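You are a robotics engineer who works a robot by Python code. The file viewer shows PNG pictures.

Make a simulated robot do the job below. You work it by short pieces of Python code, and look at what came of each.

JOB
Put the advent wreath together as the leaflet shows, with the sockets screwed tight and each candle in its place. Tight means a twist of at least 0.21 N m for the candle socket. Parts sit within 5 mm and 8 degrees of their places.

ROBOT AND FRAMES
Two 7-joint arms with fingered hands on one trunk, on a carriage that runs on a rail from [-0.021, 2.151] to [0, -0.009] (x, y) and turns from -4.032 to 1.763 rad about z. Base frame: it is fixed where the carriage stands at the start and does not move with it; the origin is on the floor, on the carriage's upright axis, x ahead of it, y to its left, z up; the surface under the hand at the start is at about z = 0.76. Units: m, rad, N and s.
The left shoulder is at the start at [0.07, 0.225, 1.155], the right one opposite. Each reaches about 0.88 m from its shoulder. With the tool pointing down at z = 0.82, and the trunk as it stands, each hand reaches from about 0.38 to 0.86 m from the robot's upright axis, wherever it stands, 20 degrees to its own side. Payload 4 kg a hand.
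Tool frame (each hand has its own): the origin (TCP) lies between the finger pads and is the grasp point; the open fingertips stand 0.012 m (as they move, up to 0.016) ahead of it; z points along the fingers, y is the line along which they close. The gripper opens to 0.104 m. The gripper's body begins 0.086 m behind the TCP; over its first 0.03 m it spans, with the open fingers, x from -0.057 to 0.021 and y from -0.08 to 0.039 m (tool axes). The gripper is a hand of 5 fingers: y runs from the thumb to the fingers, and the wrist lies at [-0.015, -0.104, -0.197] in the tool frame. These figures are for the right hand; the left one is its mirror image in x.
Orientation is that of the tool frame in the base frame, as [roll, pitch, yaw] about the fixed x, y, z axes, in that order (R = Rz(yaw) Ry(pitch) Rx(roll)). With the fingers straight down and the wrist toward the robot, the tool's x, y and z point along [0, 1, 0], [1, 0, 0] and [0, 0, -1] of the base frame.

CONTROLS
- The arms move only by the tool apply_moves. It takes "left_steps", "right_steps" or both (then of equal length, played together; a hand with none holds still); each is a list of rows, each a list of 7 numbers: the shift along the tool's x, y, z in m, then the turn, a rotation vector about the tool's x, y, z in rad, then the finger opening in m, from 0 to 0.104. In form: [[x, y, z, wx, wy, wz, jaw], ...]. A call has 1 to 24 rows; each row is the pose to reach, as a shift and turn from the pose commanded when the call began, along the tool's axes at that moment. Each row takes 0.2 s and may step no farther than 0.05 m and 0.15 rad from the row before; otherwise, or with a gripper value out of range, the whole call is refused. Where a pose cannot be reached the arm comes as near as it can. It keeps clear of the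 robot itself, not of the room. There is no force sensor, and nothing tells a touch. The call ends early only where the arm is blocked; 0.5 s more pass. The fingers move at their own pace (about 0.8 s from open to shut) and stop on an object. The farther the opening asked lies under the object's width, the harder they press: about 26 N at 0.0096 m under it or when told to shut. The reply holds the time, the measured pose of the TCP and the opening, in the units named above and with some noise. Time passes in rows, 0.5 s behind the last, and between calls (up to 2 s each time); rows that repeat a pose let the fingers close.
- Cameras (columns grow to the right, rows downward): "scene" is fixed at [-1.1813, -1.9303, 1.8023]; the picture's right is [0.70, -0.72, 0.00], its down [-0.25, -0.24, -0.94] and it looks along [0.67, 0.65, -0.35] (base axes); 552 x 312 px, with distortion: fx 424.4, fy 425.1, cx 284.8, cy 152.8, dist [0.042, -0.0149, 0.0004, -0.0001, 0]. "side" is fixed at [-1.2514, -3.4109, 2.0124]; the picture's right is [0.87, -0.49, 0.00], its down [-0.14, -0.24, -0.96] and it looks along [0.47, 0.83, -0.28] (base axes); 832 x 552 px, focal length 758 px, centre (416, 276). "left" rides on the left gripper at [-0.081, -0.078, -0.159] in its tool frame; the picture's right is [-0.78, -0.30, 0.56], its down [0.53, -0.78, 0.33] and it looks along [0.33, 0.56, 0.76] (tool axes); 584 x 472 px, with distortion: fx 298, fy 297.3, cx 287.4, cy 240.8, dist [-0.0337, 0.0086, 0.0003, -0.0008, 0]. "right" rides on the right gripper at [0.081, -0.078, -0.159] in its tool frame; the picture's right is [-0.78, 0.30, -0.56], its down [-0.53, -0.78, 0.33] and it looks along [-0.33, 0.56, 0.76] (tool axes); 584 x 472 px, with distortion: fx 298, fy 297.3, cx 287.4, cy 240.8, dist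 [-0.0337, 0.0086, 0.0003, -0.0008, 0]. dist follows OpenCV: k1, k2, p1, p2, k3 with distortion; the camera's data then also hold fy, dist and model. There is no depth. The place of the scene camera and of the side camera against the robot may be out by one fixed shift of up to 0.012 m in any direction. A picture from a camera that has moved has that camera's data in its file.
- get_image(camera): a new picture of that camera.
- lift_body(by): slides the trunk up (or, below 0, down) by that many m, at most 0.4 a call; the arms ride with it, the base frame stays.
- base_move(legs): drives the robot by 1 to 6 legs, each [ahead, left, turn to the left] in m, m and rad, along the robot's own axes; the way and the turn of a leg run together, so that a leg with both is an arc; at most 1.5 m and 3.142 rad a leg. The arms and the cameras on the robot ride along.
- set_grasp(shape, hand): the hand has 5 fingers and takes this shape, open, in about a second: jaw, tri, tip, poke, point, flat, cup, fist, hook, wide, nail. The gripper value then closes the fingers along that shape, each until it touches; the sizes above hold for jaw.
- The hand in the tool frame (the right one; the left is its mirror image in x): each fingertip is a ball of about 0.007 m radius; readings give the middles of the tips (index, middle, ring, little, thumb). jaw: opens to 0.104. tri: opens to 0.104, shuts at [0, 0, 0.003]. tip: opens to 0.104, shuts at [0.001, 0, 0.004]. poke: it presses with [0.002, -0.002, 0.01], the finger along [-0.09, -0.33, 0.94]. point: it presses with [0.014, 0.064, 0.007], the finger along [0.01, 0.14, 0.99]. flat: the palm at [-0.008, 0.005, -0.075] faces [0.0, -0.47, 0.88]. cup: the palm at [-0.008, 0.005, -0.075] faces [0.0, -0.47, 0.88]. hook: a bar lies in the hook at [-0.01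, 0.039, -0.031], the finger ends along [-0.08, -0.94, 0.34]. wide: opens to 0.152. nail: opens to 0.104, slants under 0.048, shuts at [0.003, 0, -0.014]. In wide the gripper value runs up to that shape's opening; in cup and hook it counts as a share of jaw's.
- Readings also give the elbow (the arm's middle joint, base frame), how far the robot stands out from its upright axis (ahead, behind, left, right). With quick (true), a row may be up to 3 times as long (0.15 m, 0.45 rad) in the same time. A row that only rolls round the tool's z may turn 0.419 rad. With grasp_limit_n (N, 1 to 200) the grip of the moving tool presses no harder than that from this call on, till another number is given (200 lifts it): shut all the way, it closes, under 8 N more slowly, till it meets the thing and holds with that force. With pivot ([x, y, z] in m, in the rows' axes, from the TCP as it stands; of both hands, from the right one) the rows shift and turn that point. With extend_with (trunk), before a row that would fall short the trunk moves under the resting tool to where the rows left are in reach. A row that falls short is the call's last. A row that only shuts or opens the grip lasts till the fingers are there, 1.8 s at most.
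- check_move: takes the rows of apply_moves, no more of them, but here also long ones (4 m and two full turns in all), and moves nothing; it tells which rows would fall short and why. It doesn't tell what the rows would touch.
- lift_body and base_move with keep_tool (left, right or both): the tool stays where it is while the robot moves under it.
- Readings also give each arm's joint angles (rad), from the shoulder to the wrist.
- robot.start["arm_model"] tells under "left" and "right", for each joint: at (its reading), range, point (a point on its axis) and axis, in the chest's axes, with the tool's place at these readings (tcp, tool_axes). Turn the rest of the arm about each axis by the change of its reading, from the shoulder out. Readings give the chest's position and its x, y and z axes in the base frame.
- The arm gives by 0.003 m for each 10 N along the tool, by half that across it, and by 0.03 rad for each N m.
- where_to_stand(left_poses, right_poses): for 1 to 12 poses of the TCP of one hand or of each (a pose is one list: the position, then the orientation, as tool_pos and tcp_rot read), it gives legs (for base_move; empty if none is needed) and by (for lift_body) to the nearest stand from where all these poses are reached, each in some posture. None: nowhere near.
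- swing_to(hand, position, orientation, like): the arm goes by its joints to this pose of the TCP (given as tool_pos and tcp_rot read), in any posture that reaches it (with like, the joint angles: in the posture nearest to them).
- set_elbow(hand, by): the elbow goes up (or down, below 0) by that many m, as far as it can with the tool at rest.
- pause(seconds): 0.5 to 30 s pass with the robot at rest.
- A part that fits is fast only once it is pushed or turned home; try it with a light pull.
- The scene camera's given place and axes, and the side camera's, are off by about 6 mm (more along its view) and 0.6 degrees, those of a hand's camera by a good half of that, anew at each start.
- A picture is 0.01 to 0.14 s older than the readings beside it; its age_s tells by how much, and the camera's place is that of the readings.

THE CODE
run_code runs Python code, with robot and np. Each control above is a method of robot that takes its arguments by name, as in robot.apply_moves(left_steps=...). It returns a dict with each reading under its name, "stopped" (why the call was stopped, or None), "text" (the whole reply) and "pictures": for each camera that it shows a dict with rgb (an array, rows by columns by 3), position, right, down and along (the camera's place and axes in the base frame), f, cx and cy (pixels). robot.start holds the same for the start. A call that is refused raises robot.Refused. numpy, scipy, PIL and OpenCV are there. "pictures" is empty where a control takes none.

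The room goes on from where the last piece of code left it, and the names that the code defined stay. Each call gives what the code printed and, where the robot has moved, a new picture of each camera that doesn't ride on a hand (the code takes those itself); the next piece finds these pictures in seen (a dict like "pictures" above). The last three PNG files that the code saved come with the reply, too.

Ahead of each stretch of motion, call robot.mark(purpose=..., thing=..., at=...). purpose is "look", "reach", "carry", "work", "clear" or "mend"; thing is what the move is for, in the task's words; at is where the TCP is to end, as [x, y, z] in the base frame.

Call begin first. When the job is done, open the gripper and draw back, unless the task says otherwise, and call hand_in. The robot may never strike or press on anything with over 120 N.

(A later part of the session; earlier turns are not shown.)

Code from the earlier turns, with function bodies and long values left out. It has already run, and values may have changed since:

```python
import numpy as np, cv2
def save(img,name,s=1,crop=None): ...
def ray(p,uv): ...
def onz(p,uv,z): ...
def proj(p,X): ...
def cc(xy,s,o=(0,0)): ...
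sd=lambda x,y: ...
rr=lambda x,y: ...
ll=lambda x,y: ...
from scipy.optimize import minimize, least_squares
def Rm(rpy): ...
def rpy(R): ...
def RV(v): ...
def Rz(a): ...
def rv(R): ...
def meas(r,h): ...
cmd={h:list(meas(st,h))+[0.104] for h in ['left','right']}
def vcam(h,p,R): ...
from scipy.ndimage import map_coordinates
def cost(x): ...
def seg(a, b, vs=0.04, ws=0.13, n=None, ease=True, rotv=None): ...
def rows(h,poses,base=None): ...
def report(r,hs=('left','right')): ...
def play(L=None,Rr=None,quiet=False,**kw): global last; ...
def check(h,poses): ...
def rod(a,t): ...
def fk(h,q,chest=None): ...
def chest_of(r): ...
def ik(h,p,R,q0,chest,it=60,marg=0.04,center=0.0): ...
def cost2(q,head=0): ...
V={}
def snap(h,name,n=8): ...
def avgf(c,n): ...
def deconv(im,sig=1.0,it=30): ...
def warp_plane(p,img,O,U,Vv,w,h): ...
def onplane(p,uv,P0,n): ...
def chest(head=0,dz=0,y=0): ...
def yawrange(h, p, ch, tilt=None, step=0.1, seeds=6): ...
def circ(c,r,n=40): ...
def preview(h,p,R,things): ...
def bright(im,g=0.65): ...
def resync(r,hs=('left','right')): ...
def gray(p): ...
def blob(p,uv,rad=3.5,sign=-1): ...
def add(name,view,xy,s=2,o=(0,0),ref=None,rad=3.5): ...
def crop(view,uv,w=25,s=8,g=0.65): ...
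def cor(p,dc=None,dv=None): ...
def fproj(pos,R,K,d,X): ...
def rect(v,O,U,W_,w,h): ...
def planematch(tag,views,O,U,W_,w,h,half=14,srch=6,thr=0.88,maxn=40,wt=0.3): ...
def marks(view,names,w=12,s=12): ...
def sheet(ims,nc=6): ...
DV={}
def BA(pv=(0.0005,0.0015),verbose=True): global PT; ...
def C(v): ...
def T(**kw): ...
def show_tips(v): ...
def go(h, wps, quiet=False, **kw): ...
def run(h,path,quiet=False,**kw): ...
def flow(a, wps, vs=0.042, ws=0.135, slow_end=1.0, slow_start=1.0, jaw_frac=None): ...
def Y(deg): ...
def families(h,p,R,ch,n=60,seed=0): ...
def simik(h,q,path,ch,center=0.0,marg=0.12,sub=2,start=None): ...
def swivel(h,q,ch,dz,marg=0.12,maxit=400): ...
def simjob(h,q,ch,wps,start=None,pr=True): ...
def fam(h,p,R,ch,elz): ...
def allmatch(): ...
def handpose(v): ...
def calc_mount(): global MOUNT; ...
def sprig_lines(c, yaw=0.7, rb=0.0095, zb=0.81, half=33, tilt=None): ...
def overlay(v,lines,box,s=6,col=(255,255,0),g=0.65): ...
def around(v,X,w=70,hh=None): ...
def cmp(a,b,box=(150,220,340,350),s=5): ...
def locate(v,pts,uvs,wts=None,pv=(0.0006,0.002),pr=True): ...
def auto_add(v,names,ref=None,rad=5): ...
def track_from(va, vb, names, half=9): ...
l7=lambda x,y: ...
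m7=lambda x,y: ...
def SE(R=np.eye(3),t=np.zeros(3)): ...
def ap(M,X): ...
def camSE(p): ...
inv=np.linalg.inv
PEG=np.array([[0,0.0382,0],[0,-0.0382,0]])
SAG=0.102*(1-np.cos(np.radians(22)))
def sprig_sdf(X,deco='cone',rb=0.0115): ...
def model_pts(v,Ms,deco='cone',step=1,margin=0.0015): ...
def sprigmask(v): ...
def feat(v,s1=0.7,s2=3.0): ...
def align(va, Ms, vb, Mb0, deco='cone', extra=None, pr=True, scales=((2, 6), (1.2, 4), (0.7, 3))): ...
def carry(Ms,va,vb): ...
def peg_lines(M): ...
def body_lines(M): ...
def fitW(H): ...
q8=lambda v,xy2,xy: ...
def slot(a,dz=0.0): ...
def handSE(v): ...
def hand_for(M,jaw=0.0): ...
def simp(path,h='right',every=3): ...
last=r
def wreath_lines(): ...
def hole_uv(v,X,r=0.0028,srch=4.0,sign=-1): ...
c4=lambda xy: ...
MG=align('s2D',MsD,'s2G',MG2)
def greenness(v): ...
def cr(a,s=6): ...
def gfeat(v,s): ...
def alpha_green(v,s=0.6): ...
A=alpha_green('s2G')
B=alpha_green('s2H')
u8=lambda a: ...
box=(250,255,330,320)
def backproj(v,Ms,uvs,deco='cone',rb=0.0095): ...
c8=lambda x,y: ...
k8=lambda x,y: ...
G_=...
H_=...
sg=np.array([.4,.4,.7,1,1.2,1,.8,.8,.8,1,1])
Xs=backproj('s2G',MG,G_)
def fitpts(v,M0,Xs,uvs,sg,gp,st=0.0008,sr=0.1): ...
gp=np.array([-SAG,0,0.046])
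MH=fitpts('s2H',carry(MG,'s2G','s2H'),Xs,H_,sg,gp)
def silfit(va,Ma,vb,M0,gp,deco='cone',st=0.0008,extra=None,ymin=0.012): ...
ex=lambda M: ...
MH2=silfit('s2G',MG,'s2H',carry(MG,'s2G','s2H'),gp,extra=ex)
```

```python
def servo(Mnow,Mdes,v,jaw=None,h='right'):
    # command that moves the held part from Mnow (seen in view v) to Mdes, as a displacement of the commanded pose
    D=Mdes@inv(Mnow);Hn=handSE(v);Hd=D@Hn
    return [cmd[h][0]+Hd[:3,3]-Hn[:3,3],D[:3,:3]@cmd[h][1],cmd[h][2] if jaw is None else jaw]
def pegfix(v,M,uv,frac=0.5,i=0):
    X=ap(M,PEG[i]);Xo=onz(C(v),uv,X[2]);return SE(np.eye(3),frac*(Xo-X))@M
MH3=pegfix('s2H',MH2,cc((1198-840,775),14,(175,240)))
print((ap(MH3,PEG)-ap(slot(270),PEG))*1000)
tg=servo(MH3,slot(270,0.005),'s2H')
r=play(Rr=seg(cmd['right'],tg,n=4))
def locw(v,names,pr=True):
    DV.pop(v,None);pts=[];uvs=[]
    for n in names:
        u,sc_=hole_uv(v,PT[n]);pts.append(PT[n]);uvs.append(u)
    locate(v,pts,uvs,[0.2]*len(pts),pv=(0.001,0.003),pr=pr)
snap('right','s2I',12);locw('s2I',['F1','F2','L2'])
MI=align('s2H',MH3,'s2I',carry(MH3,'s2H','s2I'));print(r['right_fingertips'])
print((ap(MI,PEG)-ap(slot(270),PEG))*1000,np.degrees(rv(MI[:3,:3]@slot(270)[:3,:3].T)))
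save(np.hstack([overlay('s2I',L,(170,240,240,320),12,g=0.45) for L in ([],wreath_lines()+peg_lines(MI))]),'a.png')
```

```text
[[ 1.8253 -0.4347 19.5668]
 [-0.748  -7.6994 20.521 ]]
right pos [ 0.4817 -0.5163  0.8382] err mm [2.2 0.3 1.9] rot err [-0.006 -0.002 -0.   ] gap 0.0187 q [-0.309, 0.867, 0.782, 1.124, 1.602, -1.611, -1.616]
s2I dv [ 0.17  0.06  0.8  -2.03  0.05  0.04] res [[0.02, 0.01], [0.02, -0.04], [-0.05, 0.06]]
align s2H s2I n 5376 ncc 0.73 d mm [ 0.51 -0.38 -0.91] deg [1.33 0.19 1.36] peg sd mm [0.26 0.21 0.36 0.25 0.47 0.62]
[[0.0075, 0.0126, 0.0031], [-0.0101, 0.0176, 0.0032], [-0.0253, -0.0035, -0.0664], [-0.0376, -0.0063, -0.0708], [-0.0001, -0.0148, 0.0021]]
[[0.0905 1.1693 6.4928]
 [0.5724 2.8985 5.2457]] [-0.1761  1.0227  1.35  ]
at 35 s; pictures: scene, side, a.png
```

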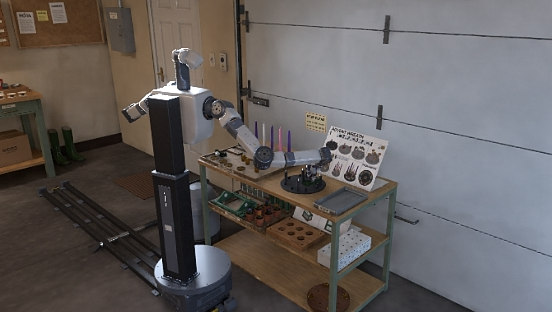

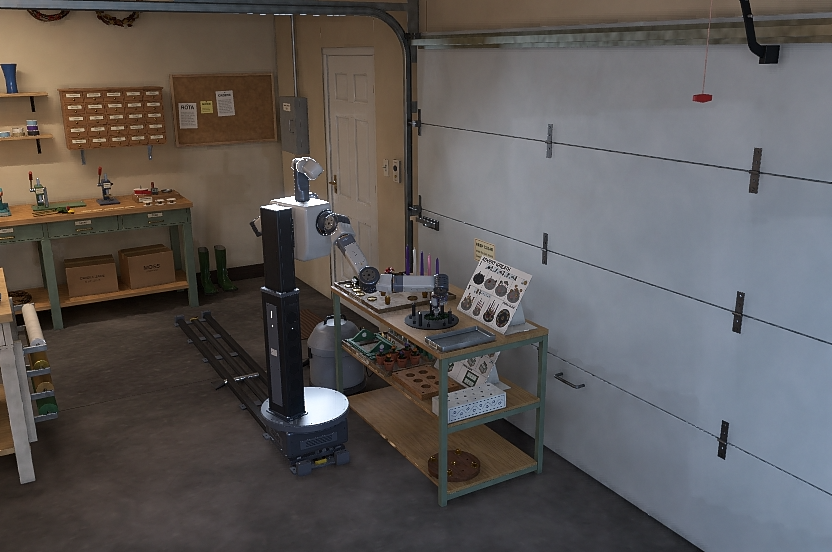

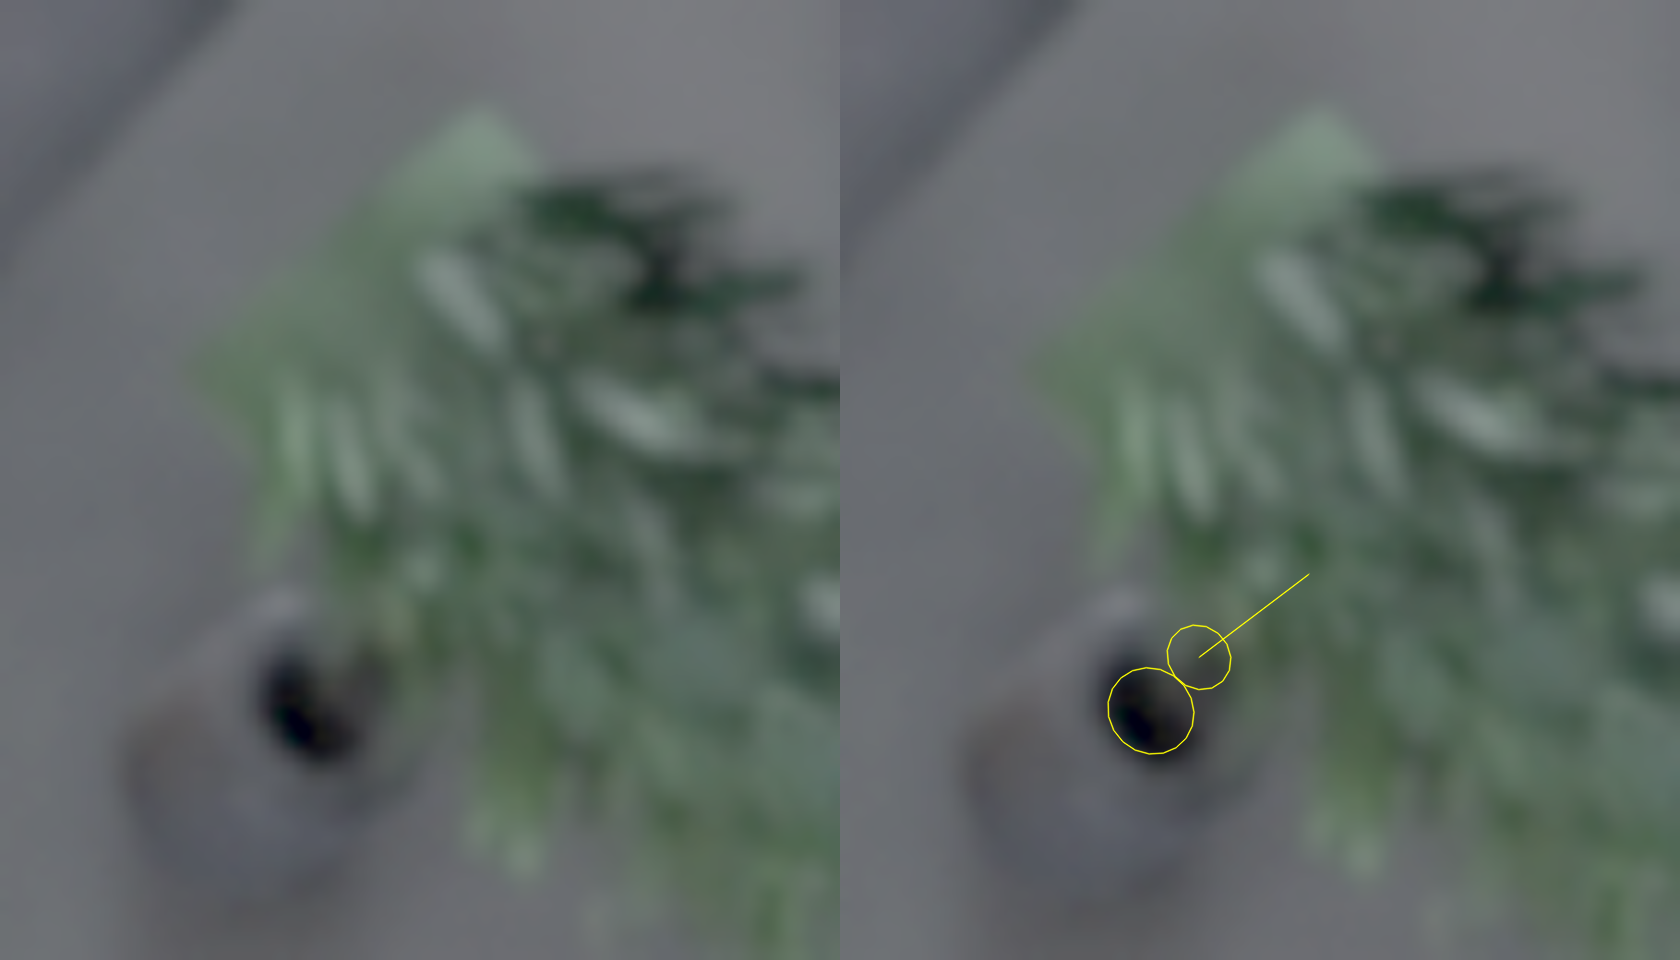

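```python
Mk=carry(MH3,'s2H','s2I');print((ap(Mk,PEG)-ap(slot(270),PEG))*1000)
def blend(A,B,f=0.5): return SE(RV(f*rv(B[:3,:3]@A[:3,:3].T))@A[:3,:3],A[:3,3]*(1-f)+B[:3,3]*f)
MI2=pegfix('s2I',blend(Mk,MI),cc((352,672),12,(170,240)),0.4)
print((ap(MI2,PEG)-ap(slot(270),PEG))*1000)
path=[servo(MI2,slot(270,d),'s2I') for d in (0.004,0.003,0.001,-0.002,-0.004)]
r=play(Rr=path)
snap('right','s2J',12);locw('s2J',['F1','F2','L2'])
MJ=align('s2I',MI2,'s2J',carry(MI2,'s2I','s2J'));print(r['right_fingertips'])
def perr(M,a): print(np.round((ap(M,PEG)-ap(slot(a),PEG))@slot(a)[:3,:3]*1000,1).tolist(),np.round(np.degrees(rv(slot(a)[:3,:3].T@M[:3,:3])),1))
perr(MJ,270);perr(carry(MI2,'s2I','s2J'),270)
save(np.hstack([overlay('s2J',L,(170,240,240,320),12,g=0.45) for L in ([],wreath_lines()+peg_lines(MJ))]),'a.png');save(cmp('s2I','s2J'),'b.png')
```

```text
[[0.6316 1.5468 6.5037]
 [0.6281 1.5416 7.0468]]
[[0.0677 0.8987 6.4979]
 [0.3172 1.7586 6.1466]]
right pos [ 0.4789 -0.518   0.8256] err mm [-0.   0.1 -0.3] rot err [-0.003  0.001  0.002] gap 0.0184 q [-0.302, 0.853, 0.773, 1.1, 1.599, -1.595, -1.641]
s2J dv [ 0.89  0.5   1.61 -2.36  0.62 -1.44] res [[-0.02, -0.02], [0.1, -0.01], [-0.08, 0.06]]
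align s2I s2J n 5584 ncc 0.77 d mm [-0.44 -0.05  0.06] deg [-0.66  0.09  0.44] peg sd mm [0.21 0.17 0.29 0.2  0.37 0.52]
[[0.0075, 0.0126, 0.0031], [-0.0101, 0.0176, 0.0032], [-0.0253, -0.0035, -0.0664], [-0.0376, -0.0063, -0.0708], [0.0007, -0.0165, 0.0022]]
[[-0.9, 1.0, -6.3], [-0.0, 1.0, -5.7]] [-0.5  0.1  0.6]
[[-0.1, 1.4, -5.9], [0.2, 1.4, -6.2]] [ 0.2 -0.   0.2]
at 36 s; pictures: scene, side, a.png, b.png
```

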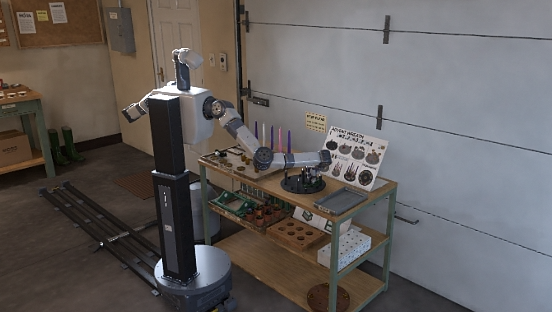

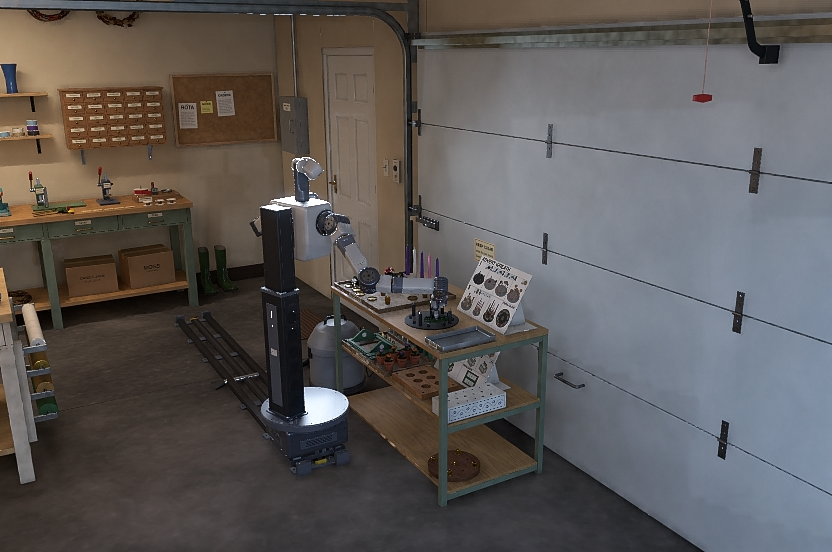

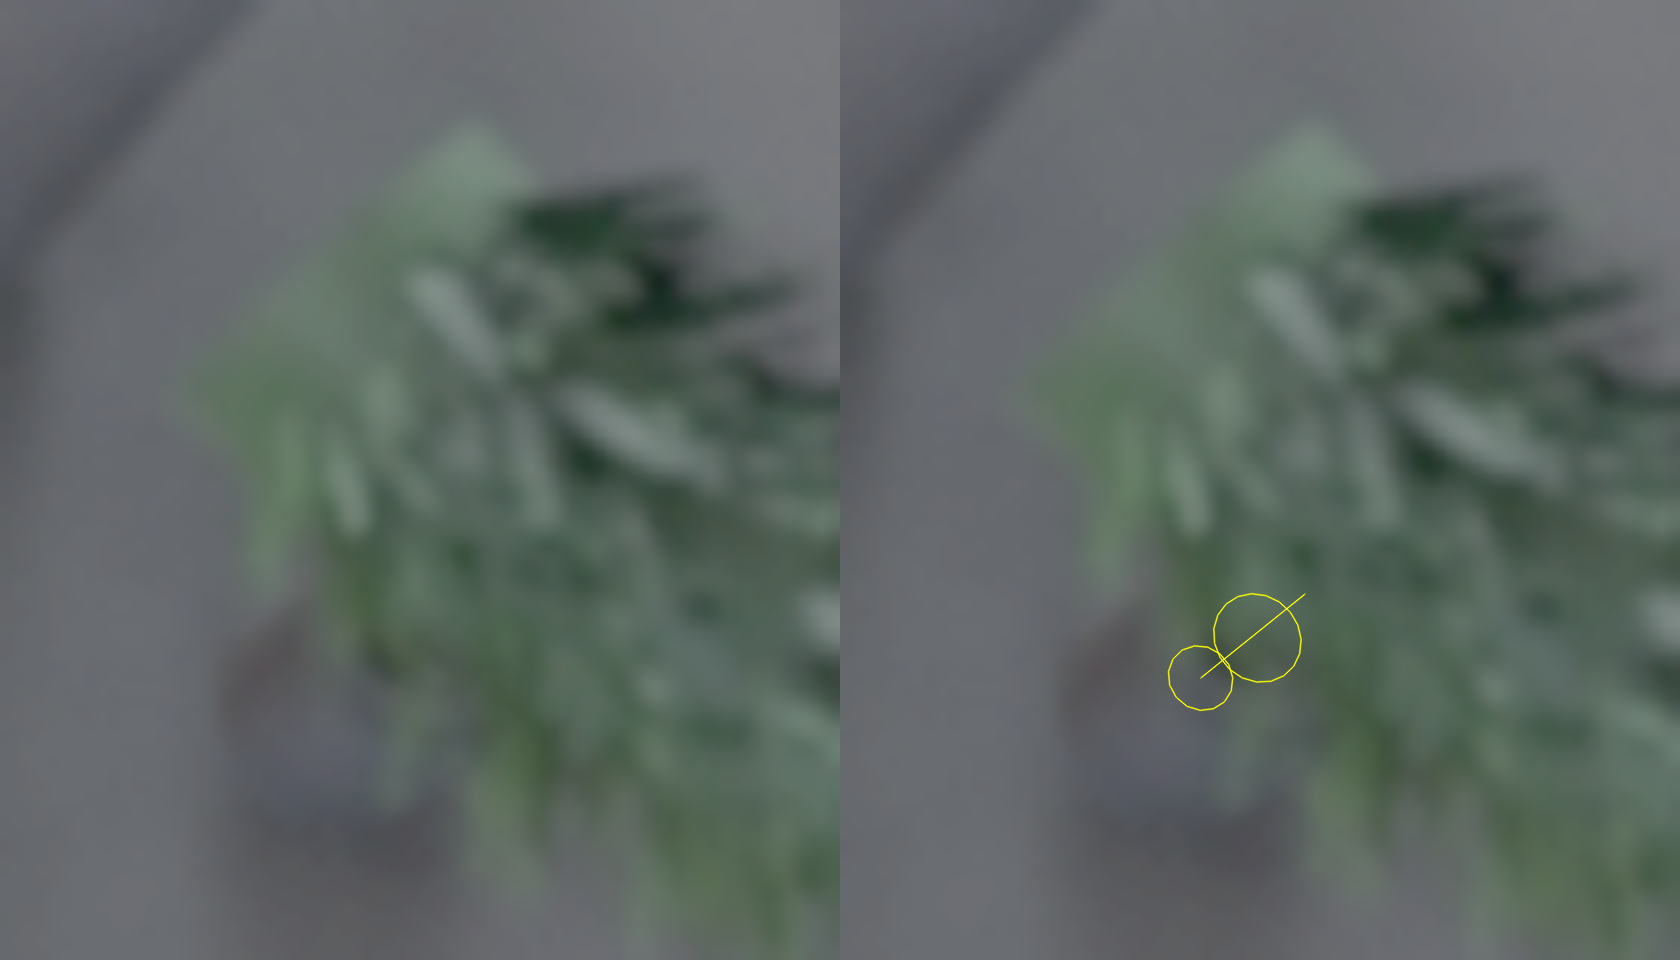

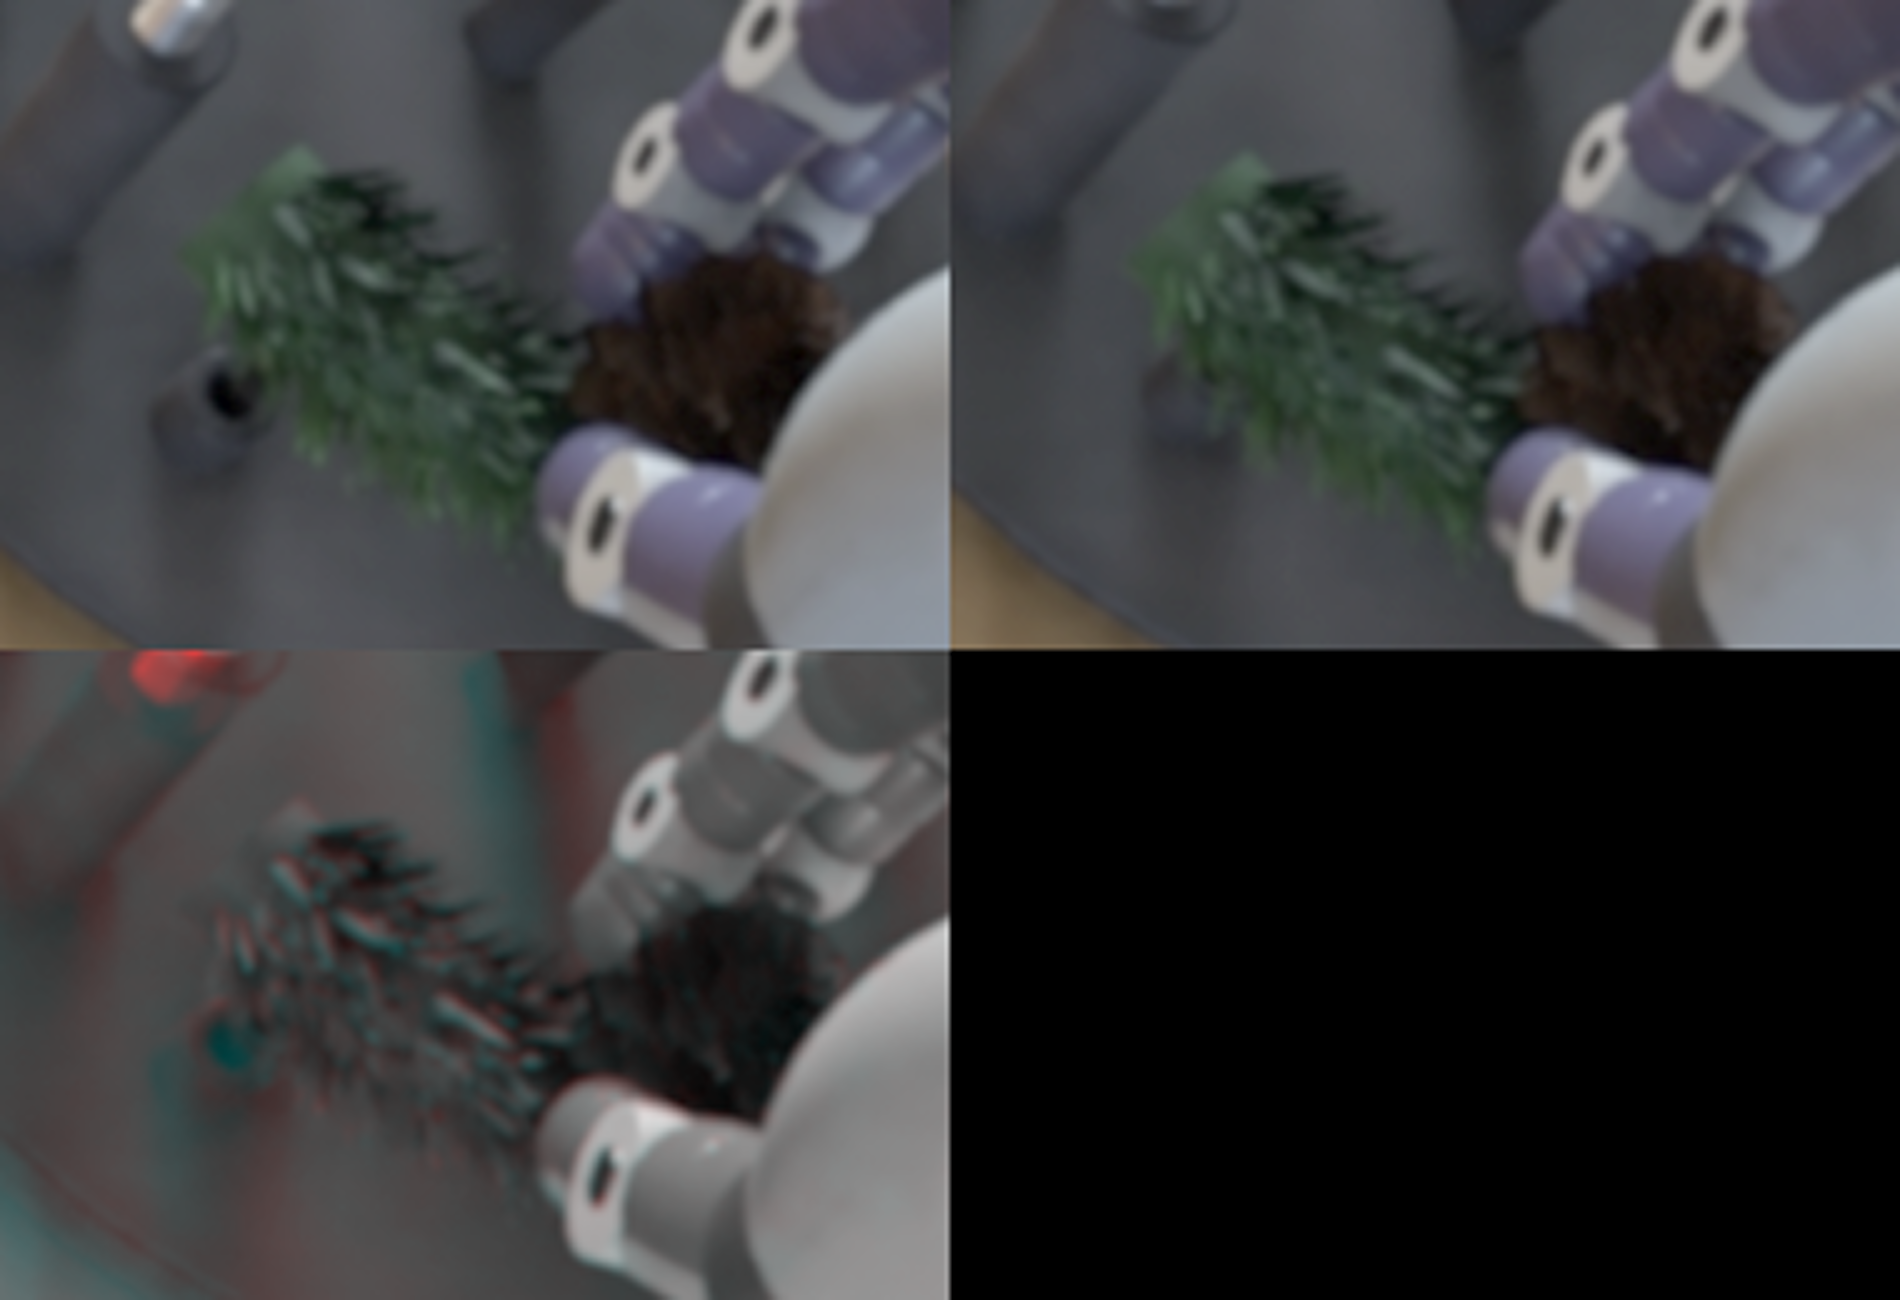

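```python
robot.mark(purpose='work',thing='cone sprig',at=[0.479,-0.518,0.818])
b=cmd['right'];dxy=slot(270)[:3,:3]@np.array([0.0003,-0.0007,0])
r=play(Rr=[[b[0]+dxy+[0,0,-d],b[1],0] for d in (0.002,0.004,0.006,0.008)])
snap('right','s2K',12);locw('s2K',['F1','F2','L2'])
MK=align('s2J',MJ,'s2K',carry(MJ,'s2J','s2K'));print(r['right_fingertips']);perr(MK,270)
save(cmp('s2J','s2K'),'b.png')
```

```text
right pos [ 0.4804 -0.5175  0.8246] err mm [0.7 0.6 6.7] rot err [-0.003 -0.006  0.001] gap 0.0189 q [-0.288, 0.857, 0.764, 1.077, 1.599, -1.593, -1.656]
s2K dv [-0.38  0.03  1.37 -2.5  -1.46 -1.3 ] res [[0.01, 0.11], [0.04, -0.09], [-0.09, 0.01]]
align s2J s2K n 5520 ncc 0.85 d mm [-0.1   0.17 -0.19] deg [ 1.14  0.01 -0.06] peg sd mm [0.16 0.14 0.24 0.16 0.32 0.43]
[[0.0076, 0.012, 0.0028], [-0.0097, 0.0183, 0.0021], [-0.0253, -0.0035, -0.0664], [-0.0376, -0.0063, -0.0708], [0.0007, -0.0165, 0.0022]]
[[-1.0, 0.9, -6.5], [-0.1, 0.9, -7.0]] [ 0.3 -0.   0.7]
at 38 s; pictures: scene, side, b.png
```

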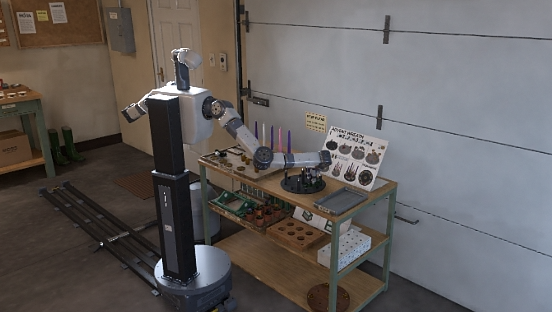

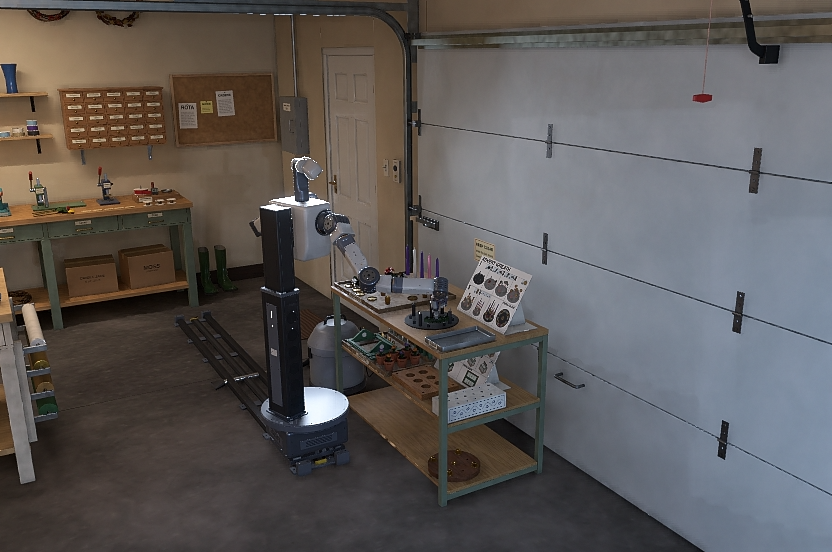

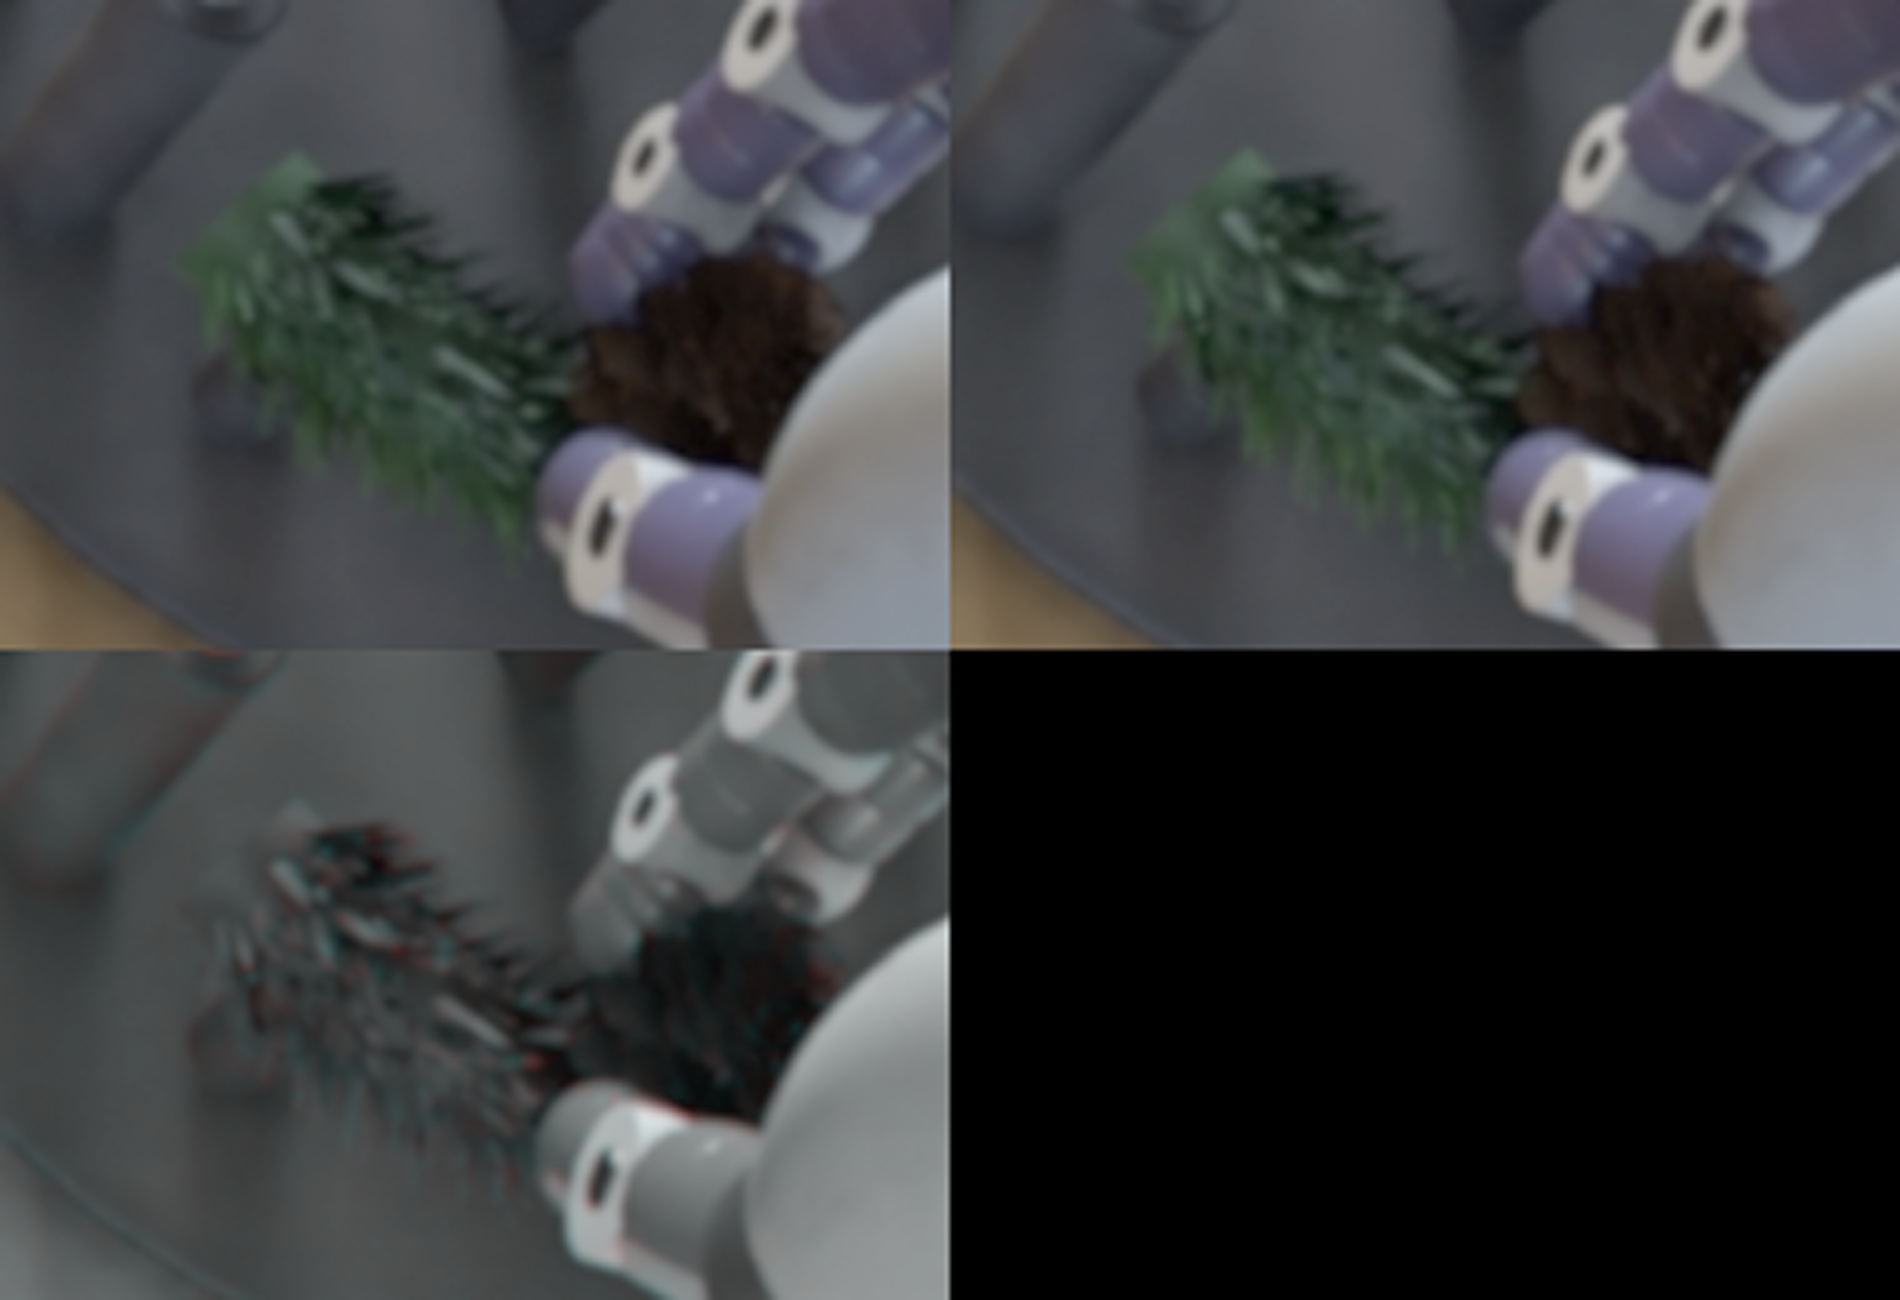

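```python
b=cmd['right']
r=play(Rr=[[b[0]+[0,0,-d],b[1],0] for d in (0.003,0.006)])
snap('right','s2L',8);locw('s2L',['F1','F2','L2'])
ML=align('s2J',MJ,'s2L',carry(MK,'s2K','s2L'));print(r['right_fingertips']);perr(ML,270)
```

```text
right pos [ 0.4786 -0.5176  0.825 ] err mm [-1.1  0.5 13.1] rot err [-0.003 -0.014 -0.001] gap 0.0196 q [-0.286, 0.853, 0.766, 1.073, 1.599, -1.59, -1.665]
s2L dv [ 0.25 -0.27  1.03 -5.38  1.47  1.92] res [[-0.0, 0.1], [-0.01, -0.16], [0.03, 0.09]]
align s2J s2L n 5585 ncc 0.83 d mm [-0.19  0.3   0.51] deg [ 0.49 -0.01  0.3 ] peg sd mm [0.19 0.15 0.25 0.18 0.31 0.43]
[[0.0076, 0.012, 0.0028], [-0.0097, 0.0183, 0.0021], [-0.0253, -0.0035, -0.0664], [-0.0376, -0.0063, -0.0708], [0.0007, -0.0165, 0.0022]]
[[-0.9, 1.2, -7.2], [0.1, 1.2, -7.9]] [ 0.5 -0.3  0.7]
at 38 s; pictures: scene, side
```

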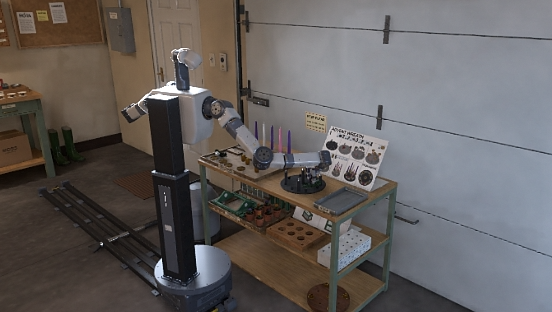

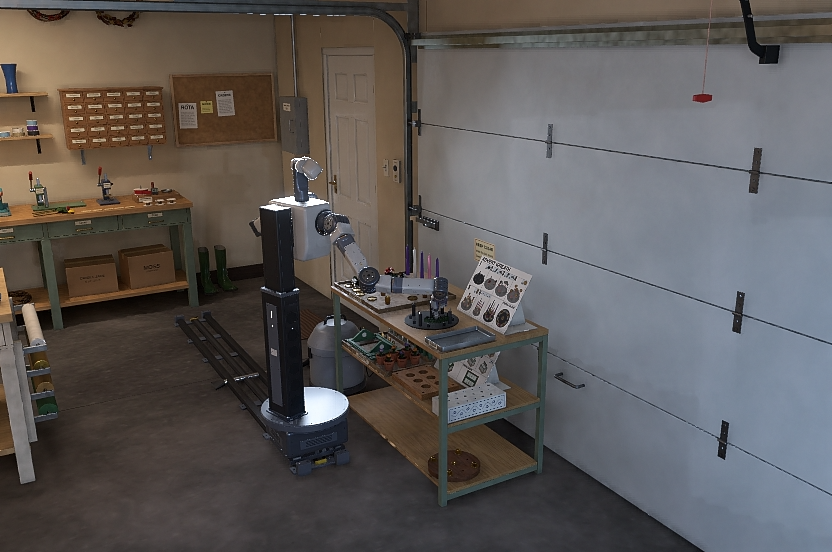

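```python
b=cmd['right'];zc=0.825
r=play(Rr=[[np.r_[b[0][:2],z],b[1],0] for z in (0.819,0.825,0.8275)])
snap('right','s2M',8);locw('s2M',['F1','F2','L2'])
MM=align('s2J',MJ,'s2M',carry(MK,'s2K','s2M'));print(r['right_fingertips']);perr(MM,270)
```

```text
right pos [ 0.4803 -0.5171  0.8274] err mm [ 0.6  1.  -0.1] rot err [-0.002 -0.     0.001] gap 0.0191 q [-0.297, 0.855, 0.773, 1.1, 1.595, -1.599, -1.637]
s2M dv [-0.38 -0.29  0.45 -2.65  0.86  2.18] res [[0.2, 0.18], [-0.14, -0.13], [-0.04, -0.03]]
align s2J s2M n 5570 ncc 0.77 d mm [0.32 0.12 0.91] deg [-0.19  0.81 -0.15] peg sd mm [0.22 0.17 0.31 0.22 0.37 0.52]
[[0.0084, 0.0133, 0.0024], [-0.0105, 0.0179, 0.003], [-0.0253, -0.0035, -0.0664], [-0.0376, -0.0063, -0.0708], [0.0013, -0.0146, 0.0014]]
[[-0.2, 0.6, -3.7], [0.3, 0.6, -4.5]] [0.6 0.8 0.3]
at 39 s; pictures: scene, side
```

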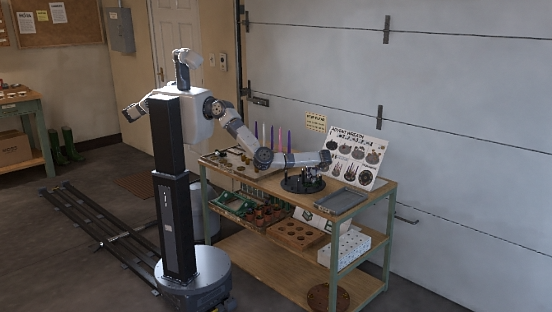

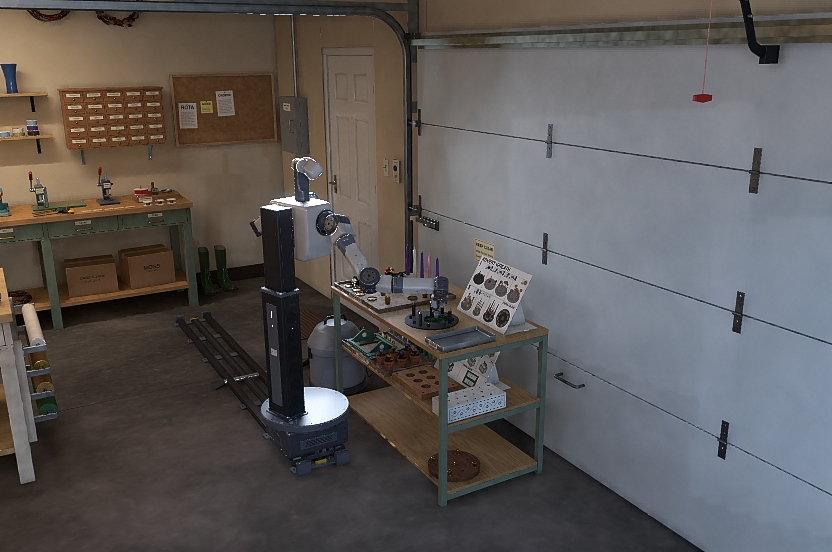

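```python
def dec(v,sig=1.0,it=15): return np.clip(deconv(V[v]['rgb'].astype(np.float32),sig,it),0,255).astype(np.uint8)
D1=dec('l1');D2=dec('l2')
def z(im,box,s,g=0.55): return cv2.resize(bright(im,g)[box[1]:box[3],box[0]:box[2]],None,fx=s,fy=s,interpolation=cv2.INTER_CUBIC)
save(np.vstack([np.hstack([z(D1,(472,210,552,265),11),z(D1,(432,288,512,343),11)]),np.hstack([z(D2,(480,72,560,127),11),z(D2,(425,135,505,190),11)])]),'a.png')
save(np.hstack([z(dec(v),(0,360,50,472),9) for v in ('r4','s2C','s2G')]),'b.png')
save(cmp('s2K','s2M'),'c.png')
```

```text
at 39 s; pictures: a.png, b.png, c.png
```

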